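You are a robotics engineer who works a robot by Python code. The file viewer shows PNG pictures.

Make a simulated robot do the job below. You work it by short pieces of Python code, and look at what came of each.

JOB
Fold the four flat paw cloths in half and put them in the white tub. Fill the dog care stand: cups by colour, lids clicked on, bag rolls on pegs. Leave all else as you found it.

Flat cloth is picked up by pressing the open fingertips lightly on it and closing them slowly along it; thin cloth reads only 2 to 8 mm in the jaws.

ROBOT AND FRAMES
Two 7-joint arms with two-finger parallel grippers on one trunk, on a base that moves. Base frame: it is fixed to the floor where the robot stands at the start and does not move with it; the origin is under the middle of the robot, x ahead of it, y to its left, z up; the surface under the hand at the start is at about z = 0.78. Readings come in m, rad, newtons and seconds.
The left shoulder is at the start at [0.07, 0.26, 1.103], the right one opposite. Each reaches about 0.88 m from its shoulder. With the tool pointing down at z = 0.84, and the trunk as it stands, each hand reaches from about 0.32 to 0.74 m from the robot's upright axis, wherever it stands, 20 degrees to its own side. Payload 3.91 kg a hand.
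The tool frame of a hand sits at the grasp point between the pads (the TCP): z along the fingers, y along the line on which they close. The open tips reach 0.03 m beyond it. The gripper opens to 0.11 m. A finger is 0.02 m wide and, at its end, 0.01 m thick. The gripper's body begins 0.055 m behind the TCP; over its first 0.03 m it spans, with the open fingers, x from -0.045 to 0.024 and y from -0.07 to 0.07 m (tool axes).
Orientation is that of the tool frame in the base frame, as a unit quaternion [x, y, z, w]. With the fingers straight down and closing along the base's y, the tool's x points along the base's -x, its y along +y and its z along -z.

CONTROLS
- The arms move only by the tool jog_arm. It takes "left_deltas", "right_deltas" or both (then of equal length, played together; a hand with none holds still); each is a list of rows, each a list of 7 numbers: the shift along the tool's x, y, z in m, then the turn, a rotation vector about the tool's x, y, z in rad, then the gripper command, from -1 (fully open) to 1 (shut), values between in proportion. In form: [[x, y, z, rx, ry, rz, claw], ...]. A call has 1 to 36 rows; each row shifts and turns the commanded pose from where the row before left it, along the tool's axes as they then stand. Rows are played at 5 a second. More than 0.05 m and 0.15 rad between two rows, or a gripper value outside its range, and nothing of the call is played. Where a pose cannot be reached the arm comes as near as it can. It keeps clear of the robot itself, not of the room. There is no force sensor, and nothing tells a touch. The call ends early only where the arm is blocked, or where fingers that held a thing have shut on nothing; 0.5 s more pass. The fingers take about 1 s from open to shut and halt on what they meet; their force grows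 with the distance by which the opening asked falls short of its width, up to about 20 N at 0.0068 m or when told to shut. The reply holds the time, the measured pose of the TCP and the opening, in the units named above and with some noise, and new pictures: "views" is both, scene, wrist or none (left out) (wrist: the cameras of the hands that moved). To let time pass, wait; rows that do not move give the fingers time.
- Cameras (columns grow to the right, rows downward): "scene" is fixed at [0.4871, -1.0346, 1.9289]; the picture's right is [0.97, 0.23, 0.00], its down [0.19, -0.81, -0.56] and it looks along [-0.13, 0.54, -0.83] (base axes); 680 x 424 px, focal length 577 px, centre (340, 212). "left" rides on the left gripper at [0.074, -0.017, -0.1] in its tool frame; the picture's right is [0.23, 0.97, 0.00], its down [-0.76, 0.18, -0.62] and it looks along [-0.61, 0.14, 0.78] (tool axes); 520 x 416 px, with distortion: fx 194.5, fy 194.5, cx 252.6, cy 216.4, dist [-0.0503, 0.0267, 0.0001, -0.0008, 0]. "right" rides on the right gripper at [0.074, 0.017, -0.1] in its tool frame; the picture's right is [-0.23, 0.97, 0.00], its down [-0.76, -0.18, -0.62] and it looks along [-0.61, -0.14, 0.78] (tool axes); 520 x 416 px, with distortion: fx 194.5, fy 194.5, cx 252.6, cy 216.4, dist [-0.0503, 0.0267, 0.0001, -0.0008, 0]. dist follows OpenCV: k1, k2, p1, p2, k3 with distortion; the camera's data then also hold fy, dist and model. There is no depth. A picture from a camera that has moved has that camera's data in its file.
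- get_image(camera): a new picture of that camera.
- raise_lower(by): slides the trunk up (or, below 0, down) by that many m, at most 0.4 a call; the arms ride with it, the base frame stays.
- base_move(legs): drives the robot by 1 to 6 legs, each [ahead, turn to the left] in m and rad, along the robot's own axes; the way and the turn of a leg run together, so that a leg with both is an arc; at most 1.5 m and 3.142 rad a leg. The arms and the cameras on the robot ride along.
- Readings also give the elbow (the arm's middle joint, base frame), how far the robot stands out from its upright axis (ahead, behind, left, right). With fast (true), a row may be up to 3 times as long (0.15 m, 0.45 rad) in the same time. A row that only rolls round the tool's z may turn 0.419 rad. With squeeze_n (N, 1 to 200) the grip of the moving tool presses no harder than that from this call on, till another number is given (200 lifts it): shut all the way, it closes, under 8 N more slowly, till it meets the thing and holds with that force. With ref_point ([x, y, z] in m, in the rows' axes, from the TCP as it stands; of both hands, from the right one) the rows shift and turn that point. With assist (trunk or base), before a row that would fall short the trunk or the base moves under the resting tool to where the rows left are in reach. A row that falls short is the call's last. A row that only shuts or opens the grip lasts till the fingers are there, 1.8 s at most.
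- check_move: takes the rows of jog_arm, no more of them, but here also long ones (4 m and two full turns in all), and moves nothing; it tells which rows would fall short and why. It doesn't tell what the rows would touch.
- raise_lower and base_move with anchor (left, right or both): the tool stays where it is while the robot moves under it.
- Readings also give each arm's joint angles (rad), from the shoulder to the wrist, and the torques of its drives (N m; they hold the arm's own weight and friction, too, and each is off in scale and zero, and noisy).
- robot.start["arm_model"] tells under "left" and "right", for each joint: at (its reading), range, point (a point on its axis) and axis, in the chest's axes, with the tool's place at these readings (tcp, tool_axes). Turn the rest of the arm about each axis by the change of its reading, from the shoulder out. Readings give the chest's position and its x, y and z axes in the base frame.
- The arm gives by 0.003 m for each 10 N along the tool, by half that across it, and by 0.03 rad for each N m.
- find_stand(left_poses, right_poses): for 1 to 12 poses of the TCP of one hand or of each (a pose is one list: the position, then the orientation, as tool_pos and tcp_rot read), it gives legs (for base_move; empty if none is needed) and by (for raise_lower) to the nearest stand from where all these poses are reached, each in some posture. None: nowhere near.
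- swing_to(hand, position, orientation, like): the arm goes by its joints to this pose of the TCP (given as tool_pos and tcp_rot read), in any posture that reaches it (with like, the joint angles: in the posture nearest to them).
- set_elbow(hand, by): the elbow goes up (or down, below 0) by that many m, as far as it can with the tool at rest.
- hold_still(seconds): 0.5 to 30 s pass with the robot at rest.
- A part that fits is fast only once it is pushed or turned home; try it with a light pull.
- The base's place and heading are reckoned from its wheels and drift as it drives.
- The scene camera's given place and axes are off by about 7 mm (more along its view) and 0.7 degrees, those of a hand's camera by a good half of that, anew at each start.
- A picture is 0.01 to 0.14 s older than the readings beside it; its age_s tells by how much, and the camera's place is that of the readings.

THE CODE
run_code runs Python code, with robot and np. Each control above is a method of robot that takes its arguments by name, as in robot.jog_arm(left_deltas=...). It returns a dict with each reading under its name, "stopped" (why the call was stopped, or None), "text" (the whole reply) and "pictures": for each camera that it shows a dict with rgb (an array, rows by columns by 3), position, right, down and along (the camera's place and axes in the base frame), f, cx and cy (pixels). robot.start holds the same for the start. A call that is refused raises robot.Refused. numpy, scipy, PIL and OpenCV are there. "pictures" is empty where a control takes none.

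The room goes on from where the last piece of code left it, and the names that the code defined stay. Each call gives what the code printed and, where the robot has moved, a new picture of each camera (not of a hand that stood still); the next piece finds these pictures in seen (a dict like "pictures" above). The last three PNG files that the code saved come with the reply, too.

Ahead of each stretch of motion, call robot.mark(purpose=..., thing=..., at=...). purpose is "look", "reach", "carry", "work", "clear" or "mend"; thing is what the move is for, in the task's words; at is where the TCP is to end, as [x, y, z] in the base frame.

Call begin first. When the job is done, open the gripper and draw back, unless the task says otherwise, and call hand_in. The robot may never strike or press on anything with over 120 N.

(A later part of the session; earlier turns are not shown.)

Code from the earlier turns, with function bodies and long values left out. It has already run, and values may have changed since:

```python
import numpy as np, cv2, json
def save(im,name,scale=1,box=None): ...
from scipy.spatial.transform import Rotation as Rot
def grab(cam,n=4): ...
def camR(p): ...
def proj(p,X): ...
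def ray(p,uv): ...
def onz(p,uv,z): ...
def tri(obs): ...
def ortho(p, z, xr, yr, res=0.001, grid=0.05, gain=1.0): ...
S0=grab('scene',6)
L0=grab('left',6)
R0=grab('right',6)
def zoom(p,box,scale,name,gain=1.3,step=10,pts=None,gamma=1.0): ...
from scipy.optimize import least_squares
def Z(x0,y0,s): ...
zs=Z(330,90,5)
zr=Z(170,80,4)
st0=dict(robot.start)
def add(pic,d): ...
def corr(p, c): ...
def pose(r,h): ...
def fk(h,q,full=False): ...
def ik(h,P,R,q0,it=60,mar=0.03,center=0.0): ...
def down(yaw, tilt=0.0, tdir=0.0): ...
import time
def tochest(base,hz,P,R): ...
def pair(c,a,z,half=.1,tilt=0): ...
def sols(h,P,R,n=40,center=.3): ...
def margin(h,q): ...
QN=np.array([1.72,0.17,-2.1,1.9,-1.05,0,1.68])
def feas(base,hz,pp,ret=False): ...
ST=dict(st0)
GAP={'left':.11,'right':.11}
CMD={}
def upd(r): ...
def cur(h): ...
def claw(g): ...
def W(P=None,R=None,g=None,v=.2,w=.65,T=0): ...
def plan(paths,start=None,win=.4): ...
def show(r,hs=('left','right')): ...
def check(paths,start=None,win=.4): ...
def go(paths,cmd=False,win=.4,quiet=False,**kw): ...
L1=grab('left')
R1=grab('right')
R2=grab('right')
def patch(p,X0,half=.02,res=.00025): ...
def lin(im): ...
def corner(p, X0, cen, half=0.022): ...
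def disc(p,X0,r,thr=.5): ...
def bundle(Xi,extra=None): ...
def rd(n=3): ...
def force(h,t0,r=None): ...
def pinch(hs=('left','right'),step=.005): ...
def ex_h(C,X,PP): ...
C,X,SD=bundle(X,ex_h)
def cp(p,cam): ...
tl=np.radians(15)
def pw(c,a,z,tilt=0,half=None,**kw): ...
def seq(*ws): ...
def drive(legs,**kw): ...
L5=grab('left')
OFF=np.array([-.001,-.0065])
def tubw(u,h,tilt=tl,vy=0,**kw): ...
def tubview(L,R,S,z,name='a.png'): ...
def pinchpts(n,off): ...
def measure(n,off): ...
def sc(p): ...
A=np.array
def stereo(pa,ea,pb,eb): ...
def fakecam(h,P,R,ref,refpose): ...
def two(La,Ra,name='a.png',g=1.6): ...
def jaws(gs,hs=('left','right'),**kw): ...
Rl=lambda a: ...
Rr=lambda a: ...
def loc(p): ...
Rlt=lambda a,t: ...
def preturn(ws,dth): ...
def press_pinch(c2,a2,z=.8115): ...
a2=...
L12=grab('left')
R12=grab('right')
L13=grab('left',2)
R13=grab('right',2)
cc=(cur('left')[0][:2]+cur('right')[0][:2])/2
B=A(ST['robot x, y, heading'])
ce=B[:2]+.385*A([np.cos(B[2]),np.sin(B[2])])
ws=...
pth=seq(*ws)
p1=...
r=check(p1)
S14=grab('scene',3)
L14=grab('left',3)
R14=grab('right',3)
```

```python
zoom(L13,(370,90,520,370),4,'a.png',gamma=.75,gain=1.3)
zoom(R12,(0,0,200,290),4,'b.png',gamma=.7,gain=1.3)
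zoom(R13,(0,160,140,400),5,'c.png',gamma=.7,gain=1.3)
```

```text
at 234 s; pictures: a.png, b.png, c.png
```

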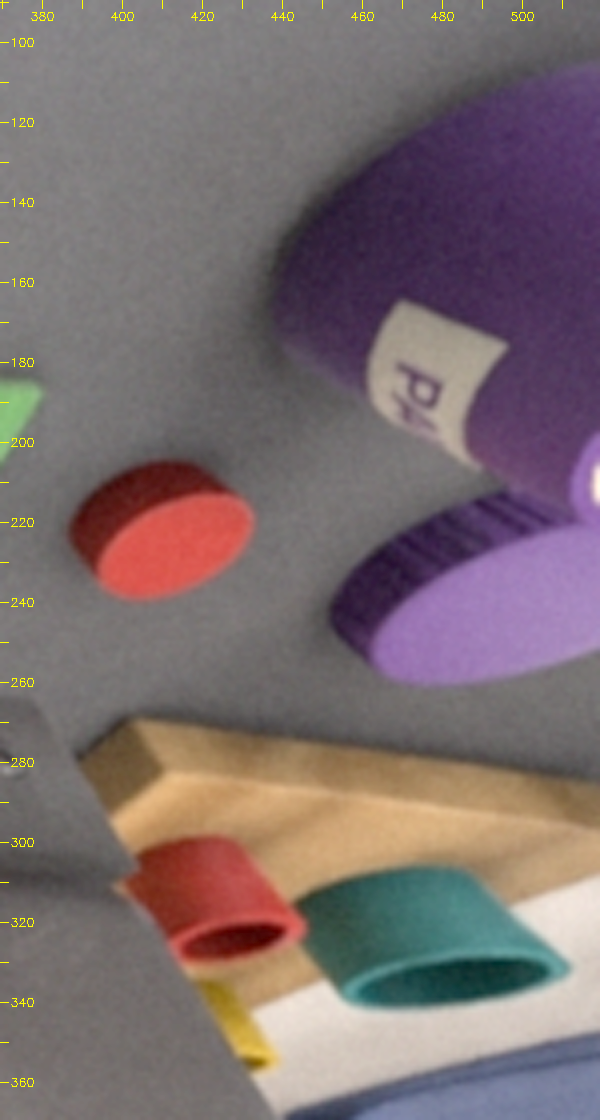

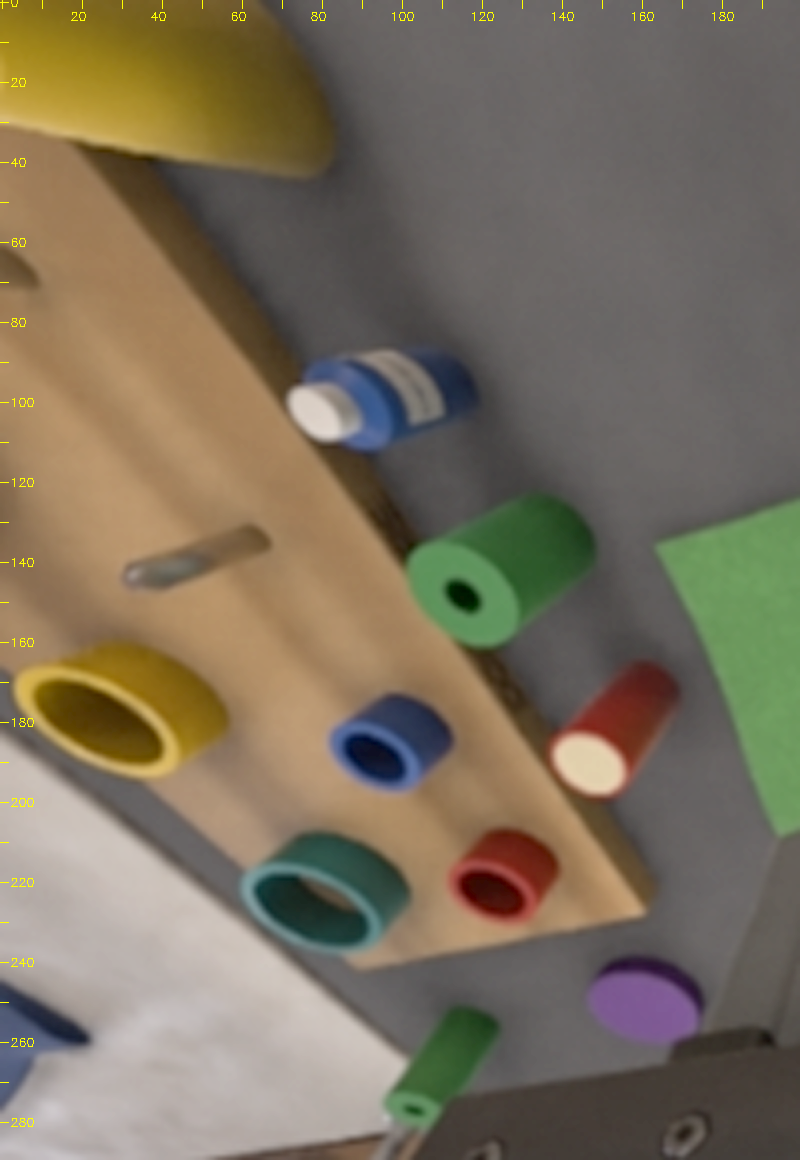

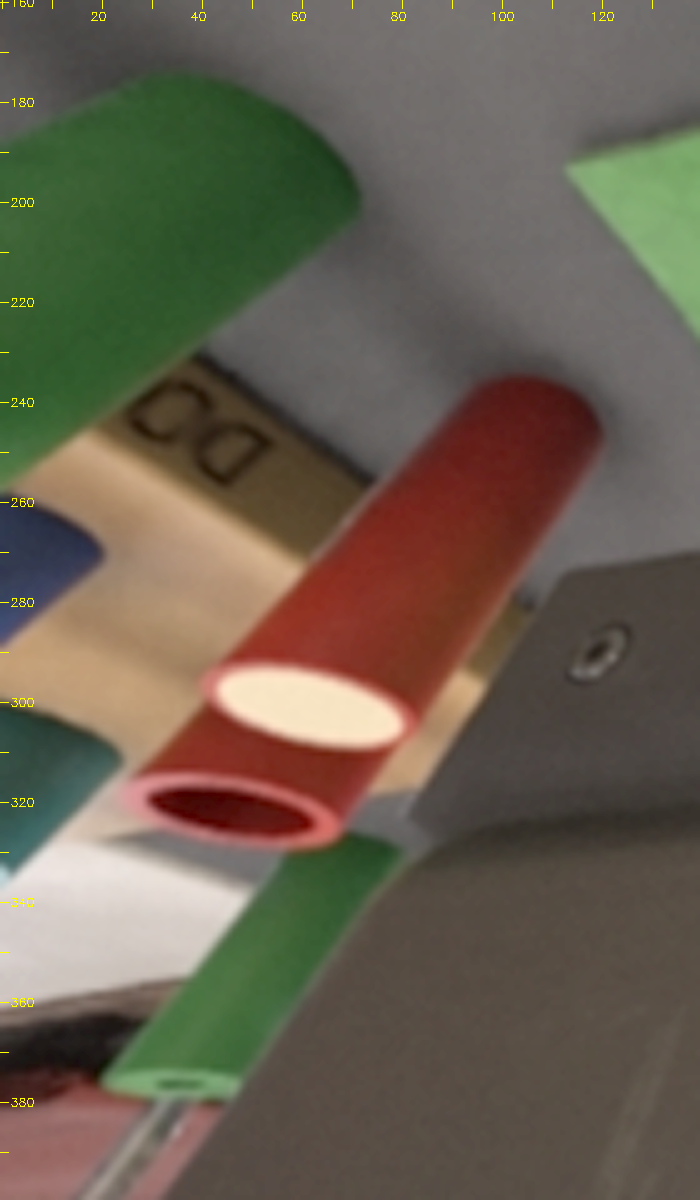

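```python
from scipy.ndimage import map_coordinates, gaussian_filter
def prep(p):
    if 'fimg' not in p: p['fimg']=np.stack([gaussian_filter(p['rgb'][...,i].astype(float),.5) for i in range(3)],-1)
    return p['fimg']
def samp(p,uv):
    f=prep(p); return np.stack([map_coordinates(f[...,i],[uv[...,1],uv[...,0]],order=3,mode='nearest',prefilter=False) for i in range(3)],-1)
def edges(p,uv,nrm,k):
    s=np.arange(-k-1,k+1.01,.2); I=samp(p,uv[:,None]+nrm[:,None]*s[None,:,None])
    G=np.linalg.norm(I[:,10:]-I[:,:-10],axis=2)/2; ss=s[5:-5]
    Gw=G*np.exp(-(ss/(1.5*k))**2); i=Gw.argmax(1); n=np.arange(len(i))
    for _ in range(3):
        ii=np.clip(i,1,len(ss)-2); i=np.where(G[n,ii+1]>G[n,ii],ii+1,np.where(G[n,ii-1]>G[n,ii],ii-1,ii))
    ok=(i>0)&(i<len(ss)-1); i=np.clip(i,1,len(ss)-2)
    a,b,c_=G[n,i-1],G[n,i],G[n,i+1]; d=ss[i]+.2*np.clip(.5*(a-c_)/np.minimum(a-2*b+c_,-1e-6),-1,1)
    ok&=(b>2.5)&(uv[:,0]>3)&(uv[:,0]<p['rgb'].shape[1]-4)&(uv[:,1]>3)&(uv[:,1]<p['rgb'].shape[0]-4)
    return uv+nrm*d[:,None],ok,b
def contour(p,kind,xy,z,r,arg=None,n=40,ax=None):
    # kind: 'c' circle (arg: angles in degrees from the direction to the camera), 's' the two side lines from z[0] to z[1]
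    d=p['position'][:2]-xy; a0=np.arctan2(d[1],d[0])
    if kind=='c':
        arcs=arg or [(0,360)]; t=np.concatenate([a0+np.radians(np.linspace(lo,hi,max(3,int(n*(hi-lo)/360)),endpoint=False)) for lo,hi in arcs])
        P=np.c_[xy[0]+r*np.cos(t),xy[1]+r*np.sin(t),np.full(len(t),z)]; T=np.c_[-np.sin(t),np.cos(t),0*t]
    else:
        b=np.arccos(min(.999,r/np.linalg.norm(d))); zz=np.linspace(z[0],z[1],10); sg=arg or (1,-1)
        P=np.concatenate([np.c_[np.full(10,xy[0]+r*np.cos(a0+s*b)),np.full(10,xy[1]+r*np.sin(a0+s*b)),zz] for s in sg]); T=np.tile([0,0,1.],(len(P),1))
    return P,T
def fit(par,free,model,cams,ks=(4,2.5,1.5,1.2),prior=None,verbose=True):
    # model(par) -> list of (picture name, kind, xy, z, r, arg); cams(par) -> dict of corrected pictures
    par=dict(par); 
    def pts(par):
        cs=cams(par); out=[]
        for m in model(par):
            P,T=contour(cs[m[0]],*m[1:]); out.append((m[0],P,T))
        return cs,out
    for k in ks:
        cs,o=pts(par); meas=[]
        for nme,P,T in o:
            uv=proj(cs[nme],P); t=proj(cs[nme],P+T*1e-4)-uv; t/=np.linalg.norm(t,axis=1,keepdims=True); nr=np.c_[-t[:,1],t[:,0]]
            e,ok,g=edges(cs[nme],uv,nr,k); meas.append((e,nr,ok*np.minimum(1,g/8)))
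        def f(x,raw=False):
            q=dict(par); q.update(zip(free,x)); cs,o=pts(q)
            r=[((proj(cs[a[0]],a[1])-m[0])*m[1]).sum(1)*m[2] for a,m in zip(o,meas)]
            if raw: return r
            r=np.concatenate(r)/.3; r=np.sign(r)*np.sqrt(2*np.log1p(r*r/2))
            return np.r_[r,prior(q)] if prior else r
        sol=least_squares(f,[par[n] for n in free],x_scale=.001,max_nfev=12,diff_step=None); par.update(zip(free,sol.x))
    rr=f(sol.x,True); used=np.concatenate([m[2]>0 for m in meas]); allr=np.concatenate(rr)[used]
    if verbose: print('fit: %d/%d points, median |res| %.2f px, inliers %.0f%%'%(used.sum(),len(used),np.median(abs(allr)),100*np.mean(abs(allr)<.6)))
    fit.last=pts(par); fit.sol=sol; return par
def overlay(nme,box=None,scale=5,gain=1.4,gamma=.8):
    cs,o=fit.last; uv=np.concatenate([proj(cs[nme],P) for n,P,T in o if n==nme]); H,Wd=cs[nme]['rgb'].shape[:2]
    if box is None: box=(int(max(0,uv[:,0].min()-15)),int(max(0,uv[:,1].min()-15)),int(min(Wd,uv[:,0].max()+15)),int(min(H,uv[:,1].max()+15)))
    return box,uv,cs[nme]
def showfit(nme,name,scale=None,box=None):
    box,uv,p=overlay(nme,box); scale=scale or min(8,1300/(box[2]-box[0]),900/(box[3]-box[1])); zoom(p,box,scale,name,gain=1.3,gamma=.75,pts=uv)
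for p in(S0,L0,L1,R0,R1,R2,L12,R12,L13,R13): prep(p)
VIEW={'S0':(S0,'scene',0),'L0':(L0,'left',0),'L1':(L1,'left',0),'R0':(R0,'right',0),'R1':(R1,'right',0),'R2':(R2,'right',0),'L12':(L12,'left',1),'R12':(R12,'right',1),'L13':(L13,'left',1),'R13':(R13,'right',1)}
par={}
for cn in C:
    for i in range(6): par['%s%d'%(cn,i)]=C[cn][i]
par.update(o1x=OFF[0],o1y=OFF[1],o1t=0.,zrim=.8235,zst=.798,ztab=.781,zlidr=.791,zlidp=.791,zjar=.834,ztube=.8415,zroll=.8376)
RAD=dict(cred=(.0145,.0185),cblue=(.0105,.0145),cteal=(.024,.028),cyel=(.0195,.0235),cpur=(.029,.033))
for n in list(RAD)+['jar','tube','lred','lpur','roll1','roll2']: par[n+'x'],par[n+'y']=X[n][:2]
for n in RAD: par[n+'ri'],par[n+'ro']=RAD[n]
par.update(jarr=.0275,jarc=.0253,tuber=.013,tubec=.0116,lredr=.016,lpurr=.029,rollr=.0165,rollh=.0046)
def cams(par):
    out={}
    for k,(p,cn,st) in VIEW.items():
        q=corr(p,A([par['%s%d'%(cn,i)] for i in range(6)]))
        if st:
            T=Rot.from_euler('z',-par['o%dt'%st]); o=A([.45,-.2,0]); q['position']=o+T.apply(q['position']-o)-[par['o%dx'%st],par['o%dy'%st],0]
            for a in('right','down','along'): q[a]=T.apply(q[a])
        out[k]=q
    return out
def model(q):
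    m=[]; xy=lambda n:A([q[n+'x'],q[n+'y']])
    for n,vs in dict(cred='S0 L0 L1 R0 R1 R12 L12',cblue='S0 L0 L1 R0 R1 R12',cteal='S0 L0 L1 R1 R12 L12',cyel='S0 L0 L1 R12',cpur='S0 L1 R0 R1').items():
        for v in vs.split(): m+=[(v,'c',xy(n),q['zrim'],q[n+'ri'],[(-100,100)]),(v,'c',xy(n),q['zrim'],q[n+'ro'],[(95,265)]),(v,'s',xy(n),(q['zst']+.004,q['zrim']-.002),q[n+'ro'],None),(v,'c',xy(n),q['zst'],q[n+'ro'],[(-60,60)])]
    for v in 'S0 L0 L1 R2 L12'.split(): m+=[(v,'c',xy('jar'),q['zjar'],q['jarc'],None)]
    for v in 'S0 R2 L12 L13'.split(): m+=[(v,'s',xy('jar'),(.79,.825),q['jarr'],None)]
    for v in 'R2 L12 L13'.split(): m+=[(v,'c',xy('jar'),q['ztab'],q['jarr'],[(-60,60)])]
    for v in 'S0 R0 R1 R12 R13'.split(): m+=[(v,'c',xy('tube'),q['ztube'],q['tubec'],None),(v,'s',xy('tube'),(.79,.835),q['tuber'],None)]
    for v in 'R0 R12 R13'.split(): m+=[(v,'c',xy('tube'),q['ztab'],q['tuber'],[(-60,60)])]
    for n,z,vs in(('lred','zlidr','S0 L0 L1 R1 R2 L12 L13'),('lpur','zlidp','S0 L0 L1 R1 R2 L12 R12')):
        for v in vs.split(): m+=[(v,'c',xy(n),q[z],q[n+'r'],[(95,265)]),(v,'c',xy(n),q['ztab'],q[n+'r'],[(-60,60)])]
        for v in 'R2 L13'.split(): m+=[(v,'c',xy(n),q[z],q[n+'r'],[(-60,60)])]
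    for n,vs in(('roll1','S0 R0 R1 R12'),('roll2','S0 L0 L1 R0 L12 R12')):
        for v in vs.split(): m+=[(v,'c',xy(n),q['zroll'],q['rollr'],[(95,265)]),(v,'c',xy(n),q['zroll'],q['rollh'],None),(v,'s',xy(n),(.79,.832),q['rollr'],None)]
    return m
pr0=dict(par)
def prior(q): return [(q['%s%d'%(cn,i)]-pr0['%s%d'%(cn,i)])/(.002 if i<3 else .002) for cn in C for i in range(6)]+[(q['ztab']-.781)/.0003,q['o1t']/.003]
t=time.time(); PAR=fit(par,list(par),model,cams,ks=(2.5,1.5,1.2),prior=prior); print(time.time()-t)
print({k:round(float(v),4) for k,v in PAR.items()})
showfit('R12','a.png'); showfit('L0','b.png'); showfit('L12','c.png')
```

```text
fit: 3554/3895 points, median |res| 0.15 px, inliers 91%
47.030261278152466
{'scene0': -0.0023, 'scene1': -0.0009, 'scene2': 0.0144, 'scene3': -0.0078, 'scene4': 0.002, 'scene5': -0.0068, 'left0': 0.0035, 'left1': 0.0024, 'left2': -0.0081, 'left3': 0.0005, 'left4': -0.0004, 'left5': 0.0016, 'right0': -0.0013, 'right1': -0.0001, 'right2': -0.0022, 'right3': -0.002, 'right4': 0.0071, 'right5': -0.0002, 'o1x': -0.0002, 'o1y': -0.006, 'o1t': -0.0017, 'zrim': 0.8266, 'zst': 0.8021, 'ztab': 0.7809, 'zlidr': 0.7938, 'zlidp': 0.7935, 'zjar': 0.8359, 'ztube': 0.842, 'zroll': 0.8398, 'credx': 0.541, 'credy': -0.1765, 'cbluex': 0.5355, 'cbluey': -0.2461, 'ctealx': 0.6248, 'ctealy': -0.1932, 'cyelx': 0.6173, 'cyely': -0.2877, 'cpurx': 0.61, 'cpury': -0.3823, 'jarx': 0.4724, 'jary': 0.0141, 'tubex': 0.4466, 'tubey': -0.2238, 'lredx': 0.4595, 'lredy': -0.0547, 'lpurx': 0.5565, 'lpury': -0.0627, 'roll1x': 0.4474, 'roll1y': -0.2867, 'roll2x': 0.6766, 'roll2y': -0.0712, 'credri': 0.0138, 'credro': 0.0182, 'cblueri': 0.0108, 'cbluero': 0.0151, 'ctealri': 0.0221, 'ctealro': 0.0266, 'cyelri': 0.0174, 'cyelro': 0.0218, 'cpurri': 0.0271, 'cpurro': 0.0318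, 'jarr': 0.0274, 'jarc': 0.0255, 'tuber': 0.0119, 'tubec': 0.0121, 'lredr': 0.0158, 'lpurr': 0.0295, 'rollr': 0.0156, 'rollh': 0.0049}
at 234 s; pictures: a.png, b.png, c.png
```

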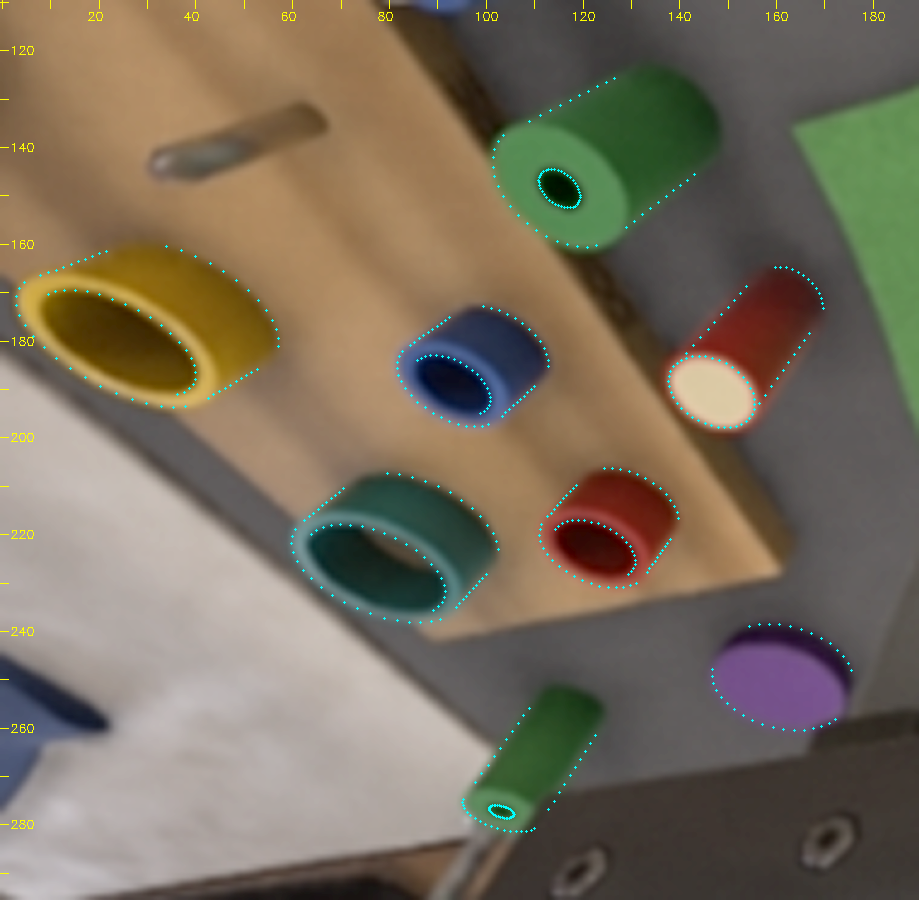

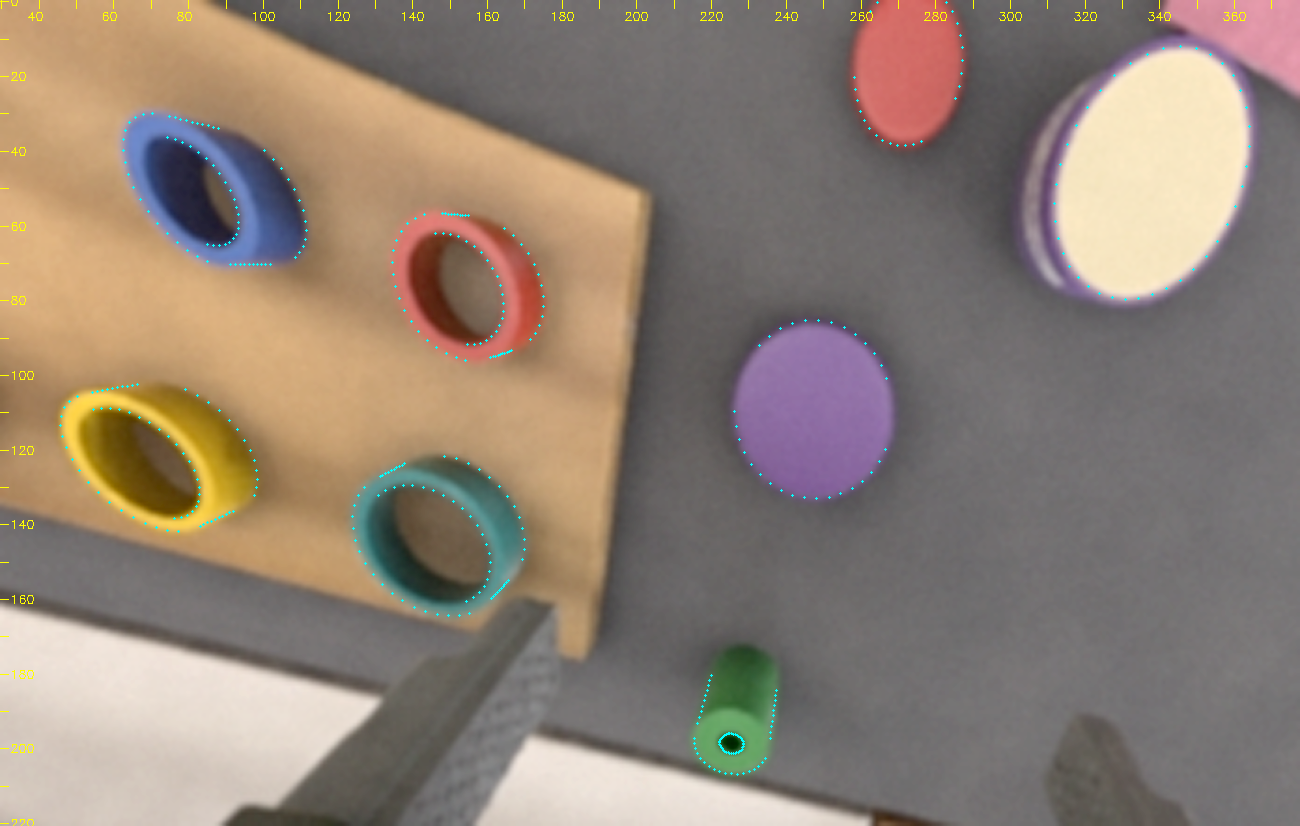

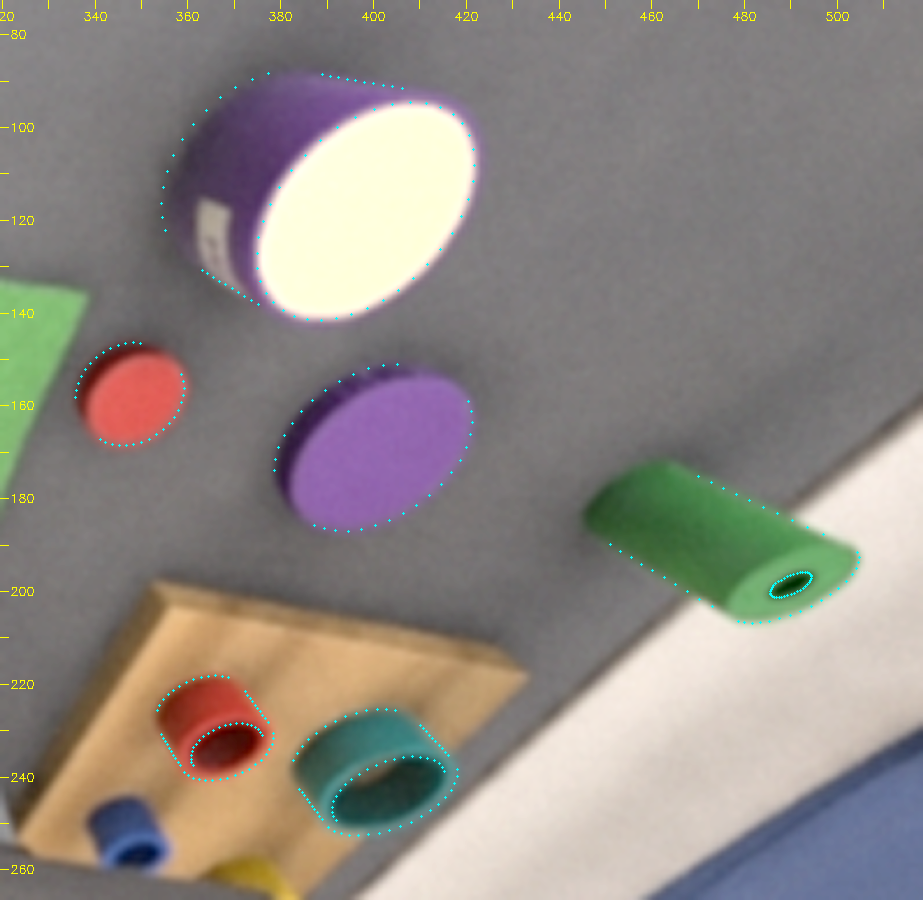

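```python
C={cn:(C[cn]+A([PAR['%s%d'%(cn,i)] for i in range(6)]))/2 for cn in C}
O={n:A([PAR[n+'x'],PAR[n+'y']])+OFF for n in list(RAD)+['jar','tube','lred','lpur','roll1','roll2']}
for n in('bteal','byel','bblue','pegR'): O[n]=X[n][:2]+OFF
O['pegL']=A([.530,-.319])+OFF
print({k:v.round(4).tolist() for k,v in O.items()}); print(ST['chest position'],ST['chest axes'])
def feas1(h,P,R,dz=0,dth=0,q0=None):
    Bc=np.r_[ST['robot x, y, heading'][:2],0]; T=Rot.from_euler('z',dth)
    Rc_=T.as_matrix()@A(ST['chest axes']).T; pc=Bc+T.apply(A(ST['chest position'])-Bc)+[0,0,dz]
    q,e=ik(h,Rc_.T@(A(P)-pc),Rc_.T@R.as_matrix(),QN if q0 is None else q0,it=60,center=.3)
    return (margin(h,q) if e<1e-3 else -10*e),q
jobs=dict(bteal=(.87,.97),cteal=(.89,.97),byel=(.86,.95),cyel=(.88,.96),bblue=(.84,.92),cblue=(.86,.92),tube=(.845,.92),cred=(.865,.92),jar=(.84,.93),cpur=(.86,.93),lred=(.813,.9),lpur=(.813,.9),roll1=(.845,.93),roll2=(.845,.93),pegR=(.865,.94),pegL=(.865,.94))
for dz,dth in((0,0),(-.1,0),(-.1,-.1),(-.15,-.05)):
    print(dz,dth,{n:round(float(min(feas1('left',np.r_[O[n],z],Rl(-5),dz,dth)[0] for z in zs_)),2) for n,zs_ in jobs.items()})
```

```text
{'cred': [0.54, -0.183], 'cblue': [0.5345, -0.2526], 'cteal': [0.6238, -0.1997], 'cyel': [0.6163, -0.2942], 'cpur': [0.609, -0.3888], 'jar': [0.4714, 0.0076], 'tube': [0.4456, -0.2303], 'lred': [0.4585, -0.0612], 'lpur': [0.5555, -0.0692], 'roll1': [0.4464, -0.2932], 'roll2': [0.6756, -0.0777], 'bteal': [0.4601, -0.4856], 'byel': [0.4406, -0.4143], 'bblue': [0.4454, -0.3459], 'pegR': [0.5228, -0.3968], 'pegL': [0.529, -0.3255]}
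[-0.0756, -0.5276, 1.2256] [[0.9492, -0.3148, -0.0003], [0.3147, 0.9489, 0.0249], [-0.0076, -0.0237, 0.9997]]
0 0 {'bteal': 0.4, 'cteal': 0.24, 'byel': 0.37, 'cyel': 0.29, 'bblue': 0.34, 'cblue': 0.3, 'tube': 0.25, 'cred': 0.27, 'jar': 0.07, 'cpur': 0.35, 'lred': 0.18, 'lpur': 0.27, 'roll1': 0.29, 'roll2': -0.04, 'pegR': 0.36, 'pegL': 0.32}
-0.1 0 {'bteal': 0.38, 'cteal': 0.13, 'byel': 0.34, 'cyel': 0.2, 'bblue': 0.29, 'cblue': 0.2, 'tube': 0.13, 'cred': 0.14, 'jar': -0.46, 'cpur': 0.28, 'lred': -0.2, 'lpur': 0.09, 'roll1': 0.22, 'roll2': -0.1, 'pegR': 0.31, 'pegL': 0.25}
-0.1 -0.1 {'bteal': 0.35, 'cteal': 0.07, 'byel': 0.29, 'cyel': 0.16, 'bblue': 0.22, 'cblue': 0.12, 'tube': 0.03, 'cred': 0.04, 'jar': 0.2, 'cpur': 0.25, 'lred': 0.14, 'lpur': 0.03, 'roll1': 0.13, 'roll2': -0.03, 'pegR': 0.26, 'pegL': 0.19}
-0.15 -0.05 {'bteal': 0.35, 'cteal': 0.04, 'byel': 0.3, 'cyel': 0.13, 'bblue': 0.23, 'cblue': 0.12, 'tube': 0.03, 'cred': 0.03, 'jar': -0.99, 'cpur': 0.23, 'lred': -0.75, 'lpur': -0.06, 'roll1': 0.14, 'roll2': -0.16, 'pegR': 0.26, 'pegL': 0.19}
at 234 s; pictures: none, as the robot has not moved
```

```python
for dz in(0,-.05,-.1):
    print(dz,[(dth,[round(float(feas1('left',np.r_[O['roll2'],z],Rl(-5),dz,dth)[0]),2) for z in(.845,.93)]) for dth in(-.1,0,.1)])
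for n in('jar','lred','roll2'): print(n,feas1('left',np.r_[O[n],.84],Rl(-5))[1].round(2),feas1('left',np.r_[O[n],.93],Rl(-5))[1].round(2))
R_=Rl(-5)
pth={'left':[W((.44,-.55,.99),R_,.066),W(np.r_[O['bteal'],.965],v=.12)]}
r=check(pth)
if 'every row' in r['text']:
    robot.mark(purpose='reach',thing='teal bottle',at=[float(x) for x in np.r_[O['bteal'],.87]])
    go(pth); V1=grab('left',5); zoom(V1,(100,0,400,260),4,'a.png',gamma=.8)
```

```text
0 [(-0.1, [0.16, 0.19]), (0, [-0.04, -0.02]), (0.1, [-0.21, -0.15])]
-0.05 [(-0.1, [0.2, 0.1]), (0, [-0.02, -0.05]), (0.1, [-0.16, -0.19])]
-0.1 [(-0.1, [0.17, -0.03]), (0, [-0.02, -0.1]), (0.1, [-0.16, -0.26])]
jar [ 1.48  1.44 -1.98  1.41 -1.07  0.09  0.23] [ 1.85  1.51 -2.03  1.48 -1.39  0.06  0.21]
lred [ 1.5   1.42 -1.99  1.65 -1.08 -0.02  0.46] [ 1.89  1.48 -2.07  1.74 -1.38  0.02  0.48]
roll2 [ 1.36  0.64 -2.54  0.28 -0.83  0.94  0.35] [ 1.58  0.67 -2.54  0.37 -1.1   0.9   0.15]
8 rows: every row is in reach
t 235.8 stopped: None base [-0.0645, -0.5005, -0.318] chest 1.2257
  left [ 0.4604 -0.4855  0.965 ] gap 0.0654 err mm [0.3 0.1 0. ] deg 0.1 q [1.854, 0.487, -2.03, 1.92, -1.157, 0.129, 1.637] tq [13.21, -0.41, 8.29, -0.66, 0.03, -0.13, -0.21]
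at 236 s; pictures: scene, left, a.png
```

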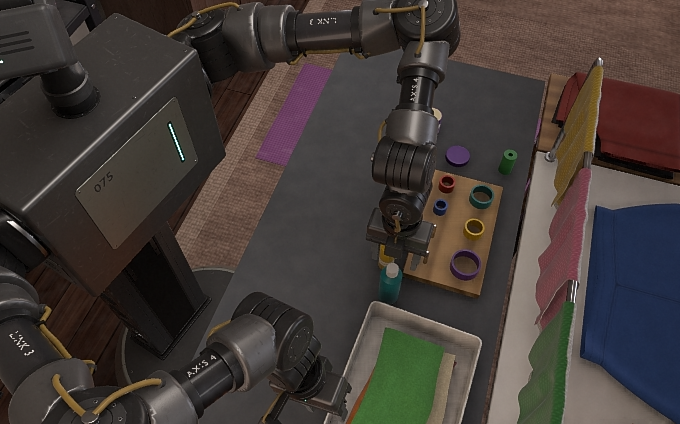

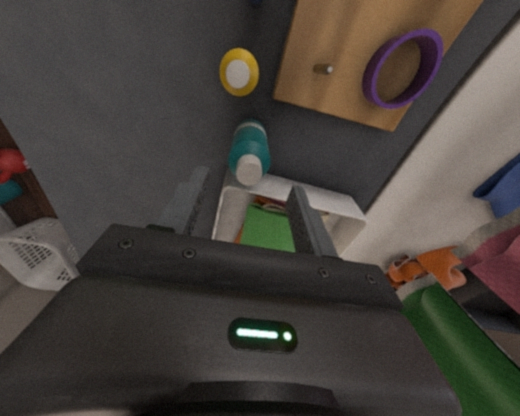

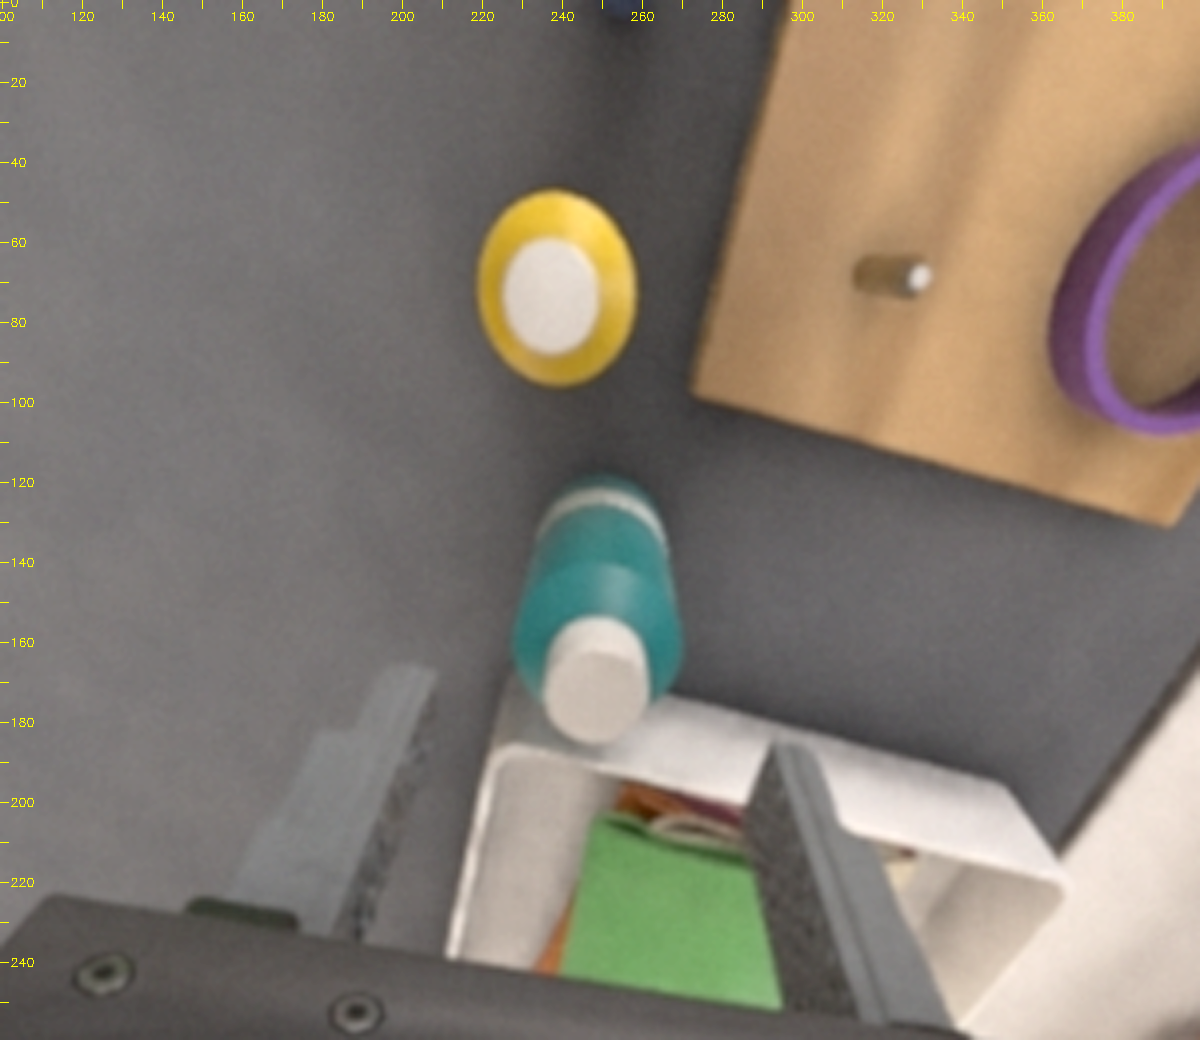

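```python
def wc(p,cn):
    q=cp(p,cn); q['position']=q['position']+np.r_[OFF,0]; return q
for p in(V1,L5,L14): prep(p)
cs={'V1':cp(V1,'left'),'R0':wc(R0,'right'),'S0':wc(S0,'scene'),'L5':cp(L5,'left')}
print('teal cap',tri([(cs['V1'],A([248.5,173.3])),(cs['S0'],zs(315,890)),(cs['R0'],zr(408,470))]))
par=dict(tx=O['bteal'][0],ty=O['bteal'][1],tzc=.907,trc=.012,tzs=.872,tr=.0215,yx=O['byel'][0],yy=O['byel'][1],yzc=.888,yrc=.0105,yzs=.858,yr=.017)
def model(q):
    t=A([q['tx'],q['ty']]);y=A([q['yx'],q['yy']]);m=[]
    for v in('V1','R0','L5'): m+=[(v,'c',t,q['tzc'],q['trc'],[(95,265)]),(v,'s',t,(.80,.86),q['tr'],None),(v,'c',t,q['tzs'],q['tr'],[(90,125),(235,270)])]
    m+=[('V1','c',t,q['tzs'],q['tr'],[(-50,50)]),('V1','c',y,q['yzc'],q['yrc'],None),('V1','c',y,q['yzs'],q['yr'],None),('R0','s',y,(.80,.85),q['yr'],None),('S0','s',y,(.80,.85),q['yr'],None),('S0','c',y,q['yzc'],q['yrc'],[(95,265)]),('S0','c',t,q['tzc'],q['trc'],[(95,265)]),('R0','c',y,q['yzs'],q['yr'],[(-50,50)])]
    return m
q=fit(par,list(par),model,lambda q:cs); print({k:round(float(v),4) for k,v in q.items()}); showfit('V1','a.png'); showfit('R0','b.png')
```

```text
teal cap (array([ 0.45997779, -0.4858845 ,  0.907652  ]), [array([-0.1, -0.4]), array([-0.2,  0.1]), array([-0. ,  0.4])])
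fit: 288/310 points, median |res| 0.23 px, inliers 83%
{'tx': 0.4598, 'ty': -0.4865, 'tzc': 0.9077, 'trc': 0.0118, 'tzs': 0.8809, 'tr': 0.0221, 'yx': 0.4415, 'yy': -0.4137, 'yzc': 0.8871, 'yrc': 0.0092, 'yzs': 0.8652, 'yr': 0.017}
at 236 s; pictures: a.png, b.png
```

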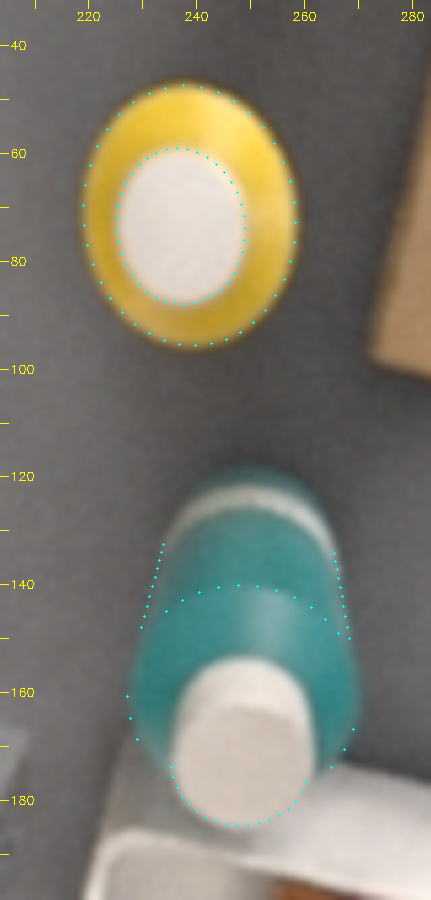

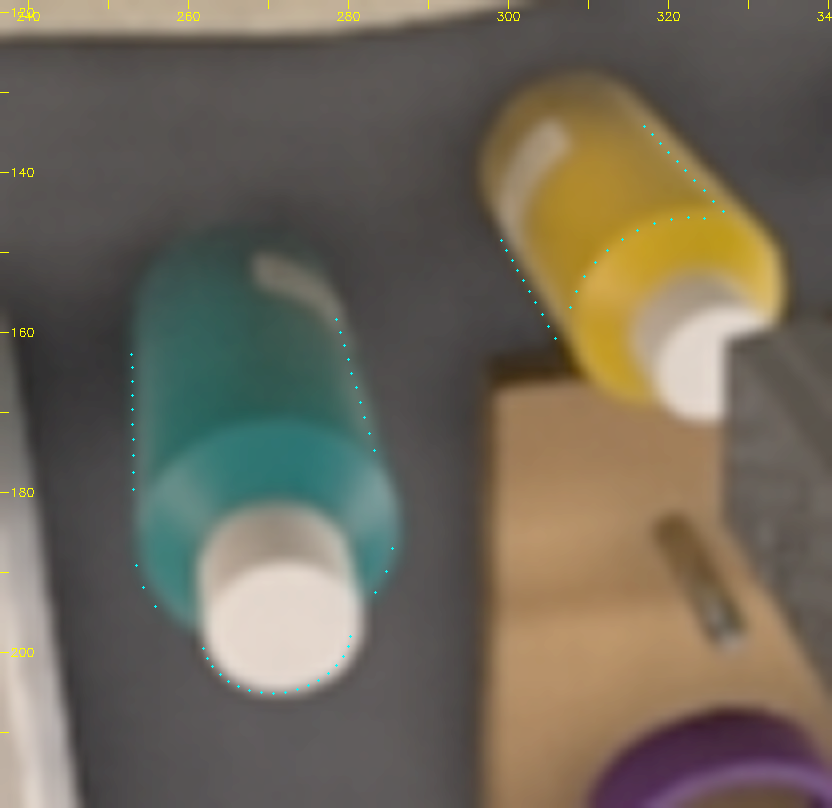

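```python
O['bteal']=A([.4599,-.4861]); O['byel']=A([.4413,-.4138])
def grip(h='left',n=12):
    r=upd(robot.jog_arm(**{h+'_deltas':[[0,0,0,0,0,0,1.]]},squeeze_n=n)); GAP[h]=0.; show(r,[h]); return r
def avgpose(p,h='left'):
    # the tool's pose from the averaged camera data
    Rt=A([[.23,.97,0],[-.76,.18,-.62],[-.61,.14,.78]]) if False else RT[h]
    R=Rot.from_matrix(camR(p).T@Rt); return p['position']-R.apply(PT[h]),R
RT={};PT={}
_ps=[(L0,st0)]
P_,R_0=pose(st0,'left'); RT['left']=camR(st0['pictures']['left'])@R_0.as_matrix(); PT['left']=R_0.inv().apply(st0['pictures']['left']['position']-P_); print(RT['left'].round(4),PT['left'].round(4))
go({'left':[W(np.r_[O['bteal'],.90],R_,v=.12),W(np.r_[O['bteal'],.872],v=.07)]})
V2=grab('left',3); r=grip(); V3=grab('left',3)
if .038<ST['left_finger_gap']<.047:
    robot.mark(purpose='carry',thing='teal bottle',at=[float(x) for x in np.r_[O['cteal'],.89]])
    pth={'left':[W(np.r_[O['bteal'],.92],v=.1),W((.53,-.47,.965),v=.15),W((.58,-.33,.965)),W(np.r_[O['cteal']+[0,-.045],.955],v=.15)]}
    r=check(pth,CMD)
    if 'every row' in r['text']:
        go(pth,cmd=True); V4=grab('left',6); zoom(V4,(150,0,370,240),4,'a.png',gamma=.8)
```

```text
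[[ 2.263e-01  9.741e-01 -6.000e-04]
 [-7.622e-01  1.767e-01 -6.227e-01]
 [-6.064e-01  1.414e-01  7.825e-01]] [ 0.074  -0.0166 -0.1005]
t 237.9 stopped: None base [-0.0645, -0.5005, -0.318] chest 1.226
  left [ 0.4602 -0.4855  0.8724] gap 0.0654 err mm [0.3 0.6 0.4] deg 0.1 q [1.676, 0.443, -2.108, 1.817, -1.047, -0.021, 1.576] tq [14.23, -0.29, 8.29, -0.27, 0.1, -0.15, -0.18]
t 239.2 stopped: None base [-0.0645, -0.5005, -0.316] chest 1.226
  left [ 0.4601 -0.4858  0.8724] gap 0.0431 err mm [0.2 0.3 0.4] deg 0.4 q [1.674, 0.44, -2.107, 1.813, -1.052, -0.014, 1.574] tq [15.15, -0.5, 8.56, 0.03, 0.12, -0.12, -0.19]
15 rows: every row is in reach
t 243.3 stopped: None base [-0.0645, -0.5005, -0.318] chest 1.226
  left [ 0.6245 -0.2456  0.9564] gap 0.0431 err mm [ 0.7 -0.9  1.4] deg 0.5 q [1.852, 0.791, -2.25, 1.285, -1.152, 0.333, 0.726] tq [14.68, -3.77, 8.07, -2.63, -0.03, -0.05, -0.21]
at 243 s; pictures: scene, left, a.png
```

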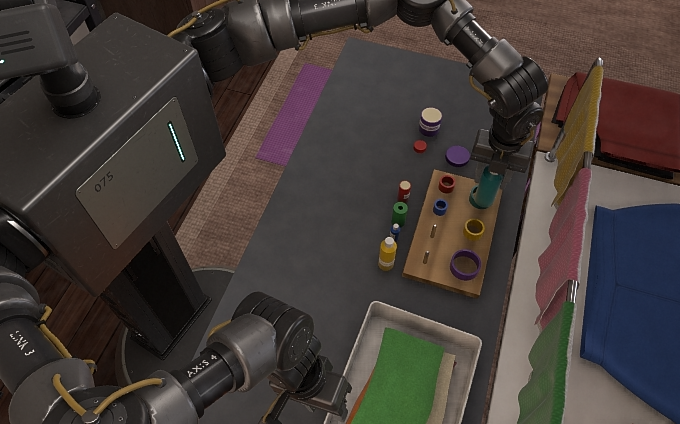

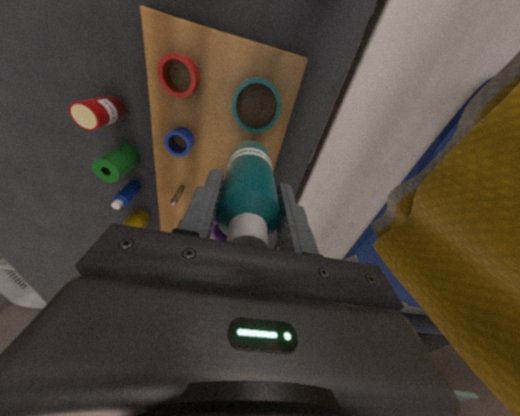

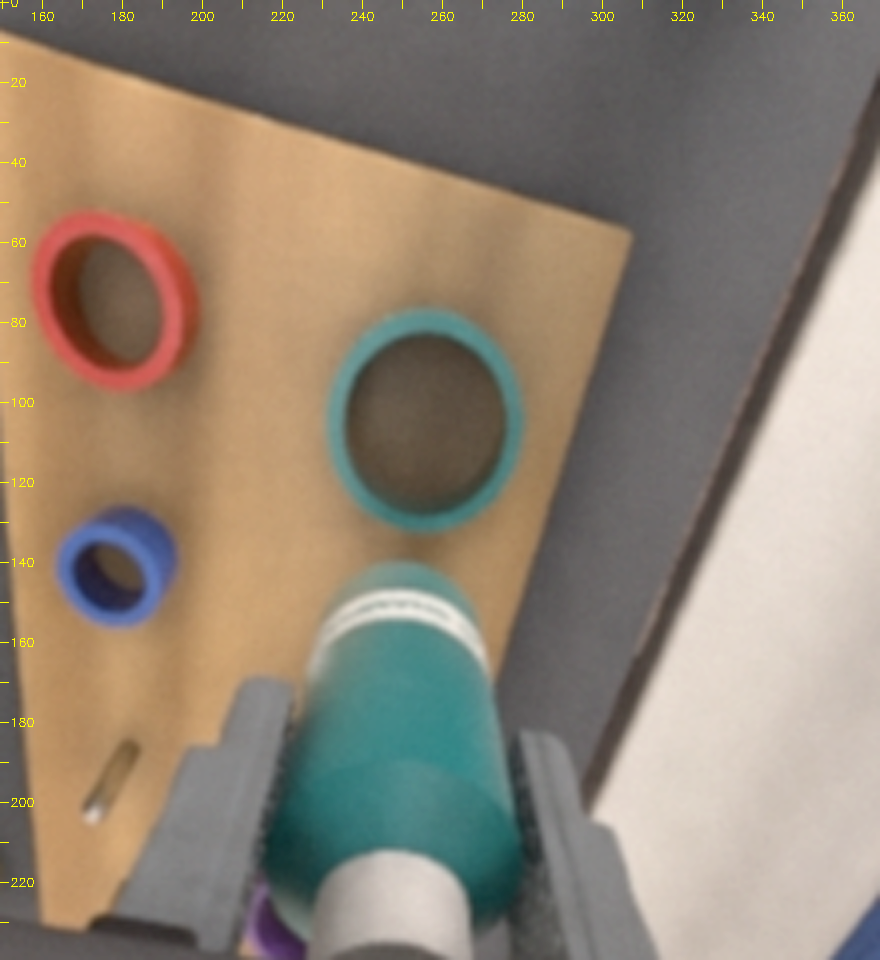

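```python
ZTAB=.7813; ZRIM=.8248; ZST=.80
def cupmodel(v,xy,ri,ro,arcs=None,z=None):
    z=z or ZRIM
    return [(v,'c',xy,z,ri,arcs),(v,'c',xy,z,ro,arcs)]
def look(n=8,h='left'):
    p=grab(h,n); prep(p); return cp(p,h),avgpose(p,h)
prep(V4); c4=cp(V4,'left'); P4,R4_=avgpose(V4); hb=.8724-ZTAB
par=dict(cx=O['cteal'][0],cy=O['cteal'][1],ri=.0225,ro=.0265,bx=P4[0],by=P4[1],br=.0218)
def model(q):
    b=A([q['bx'],q['by']]); zb=P4[2]-hb
    return cupmodel('v',A([q['cx'],q['cy']]),q['ri'],q['ro'])+[('v','c',b,zb,q['br'],[(-65,65)]),('v','s',b,(zb+.003,zb+.06),q['br'],None)]
q=fit(par,list(par),model,lambda q:{'v':c4}); print({k:round(float(v),4) for k,v in q.items()},P4.round(4),R4_.apply([0,0,1]).round(4)); showfit('v','a.png')
print('foot in tool',R4_.inv().apply(A([q['bx'],q['by'],P4[2]-hb])-P4).round(4))
for n in('cred','cblue'):
    par=dict(cx=O[n][0],cy=O[n][1],ri=PAR[n+'ri'],ro=PAR[n+'ro'])
    q2=fit(par,list(par),lambda q:[('v','c',A([q['cx'],q['cy']]),ZRIM,q['ri'],None),('v','c',A([q['cx'],q['cy']]),ZRIM,q['ro'],[(80,280)])],lambda q:{'v':c4}); print(n,{k:round(float(v),4) for k,v in q2.items()})
```

```text
fit: 111/114 points, median |res| 0.09 px, inliers 97%
{'cx': 0.6262, 'cy': -0.2018, 'ri': 0.0225, 'ro': 0.027, 'bx': 0.6256, 'by': -0.2471, 'br': 0.0212} [ 0.6234 -0.2454  0.9565] [ 0.0045  0.0058 -1.    ]
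foot in tool [-0.0021  0.0021  0.0911]
fit: 62/62 points, median |res| 0.07 px, inliers 100%
cred {'cx': 0.5425, 'cy': -0.185, 'ri': 0.0141, 'ro': 0.0185}
fit: 62/62 points, median |res| 0.06 px, inliers 100%
cblue {'cx': 0.5366, 'cy': -0.2546, 'ri': 0.0108, 'ro': 0.0155}
at 243 s; pictures: a.png
```

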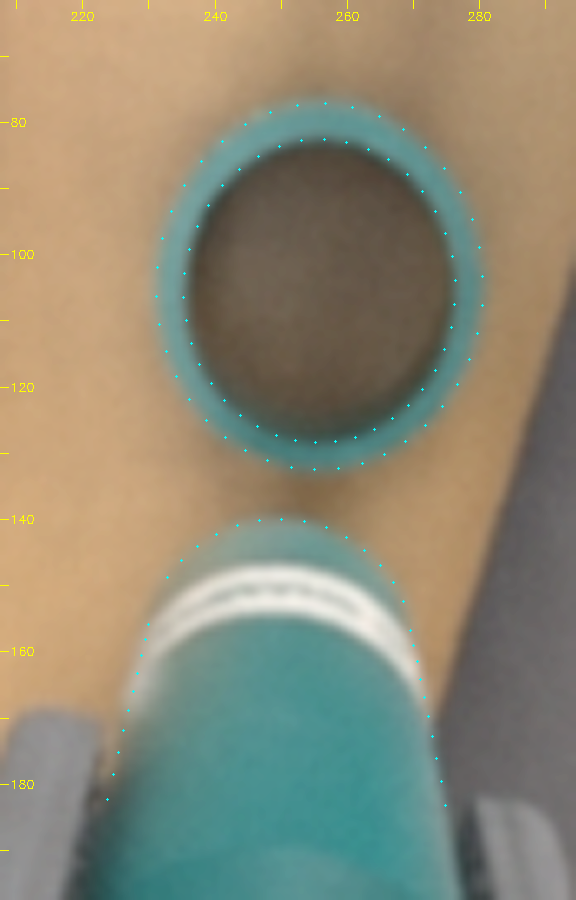

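```python
def mv(P,R,via=None,v=.08,est=None,h='left',**kw):
    # move from the best estimate of the present pose
    st={h:est or cur(h)}; ws=(via or [])+[W(P,R,v=v)]
    rows,poses=plan({h:ws},st,kw.pop('win',.4)); r=upd(robot.jog_arm(**{h+'_deltas':rows[h]},**kw)); CMD[h]=poses[h][-1][:2]; GAP[h]=poses[h][-1][2]; show(r,[h]); return r
foot=R4_.inv().apply(A([q['bx'],q['by'],P4[2]-hb])-P4); cup=A([q['cx'],q['cy']])
tgt=np.r_[cup,ZRIM+.003]-R_.apply(foot)
mv(tgt,R_,via=[W(tgt+[0,0,.018],R_,v=.1)],v=.05,est=(P4,R4_))
c5,(P5,R5_)=look()
def rel(c,P,R,foot,cup,ri,ro,br,arc=70,sideh=.05,name='a.png',inner=False):
    f=P+R.apply(foot); par=dict(cx=cup[0],cy=cup[1],bx=f[0],by=f[1])
    def model(q):
        b=A([q['bx'],q['by']]); cxy=A([q['cx'],q['cy']])
        return [('v','c',cxy,ZRIM,ro,[(60,110),(250,300)]),('v','c',cxy,ZST,ro,[(-arc,arc)]),('v','c',cxy,ZRIM,ro,[(-arc,arc)]),('v','s',cxy,(ZST+.003,ZRIM-.002),ro,None)]
    q=fit(par,['cx','cy'],model,lambda q:{'v':c},ks=(2.5,1.5,1.2),verbose=True)
    cs,o=fit.last; o.append(('v',)+contour(c,'c',f[:2],f[2],br,[(-80,80)])); showfit('v',name)
    d=A([q['cx'],q['cy']])-f[:2]; print('cup',round(q['cx'],4),round(q['cy'],4),'foot',f.round(4),'to go mm',(d*1000).round(2),'tilt',R.apply([0,0,1]).round(4)); return d
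d=rel(c5,P5,R5_,foot,cup,.0225,.027,.0212); zoom(c5,(200,100,300,200),9,'b.png',gamma=.8)
```

```text
t 245.0 stopped: None base [-0.0645, -0.5005, -0.318] chest 1.2253
  left [ 0.6264 -0.1999  0.918 ] gap 0.0431 err mm [ 2.1 -0.3 -0.9] deg 0.3 q [1.754, 0.852, -2.224, 1.192, -1.115, 0.319, 0.6] tq [14.03, -2.64, 7.94, -2.09, 0.04, -0.1, -0.09]
fit: 59/60 points, median |res| 0.17 px, inliers 81%
cup 0.6263 -0.2023 foot [ 0.6273 -0.2021  0.8269] to go mm [-0.97 -0.18] tilt [ 9.0e-04 -1.7e-03 -1.0e+00]
at 245 s; pictures: scene, left, a.png, b.png
```

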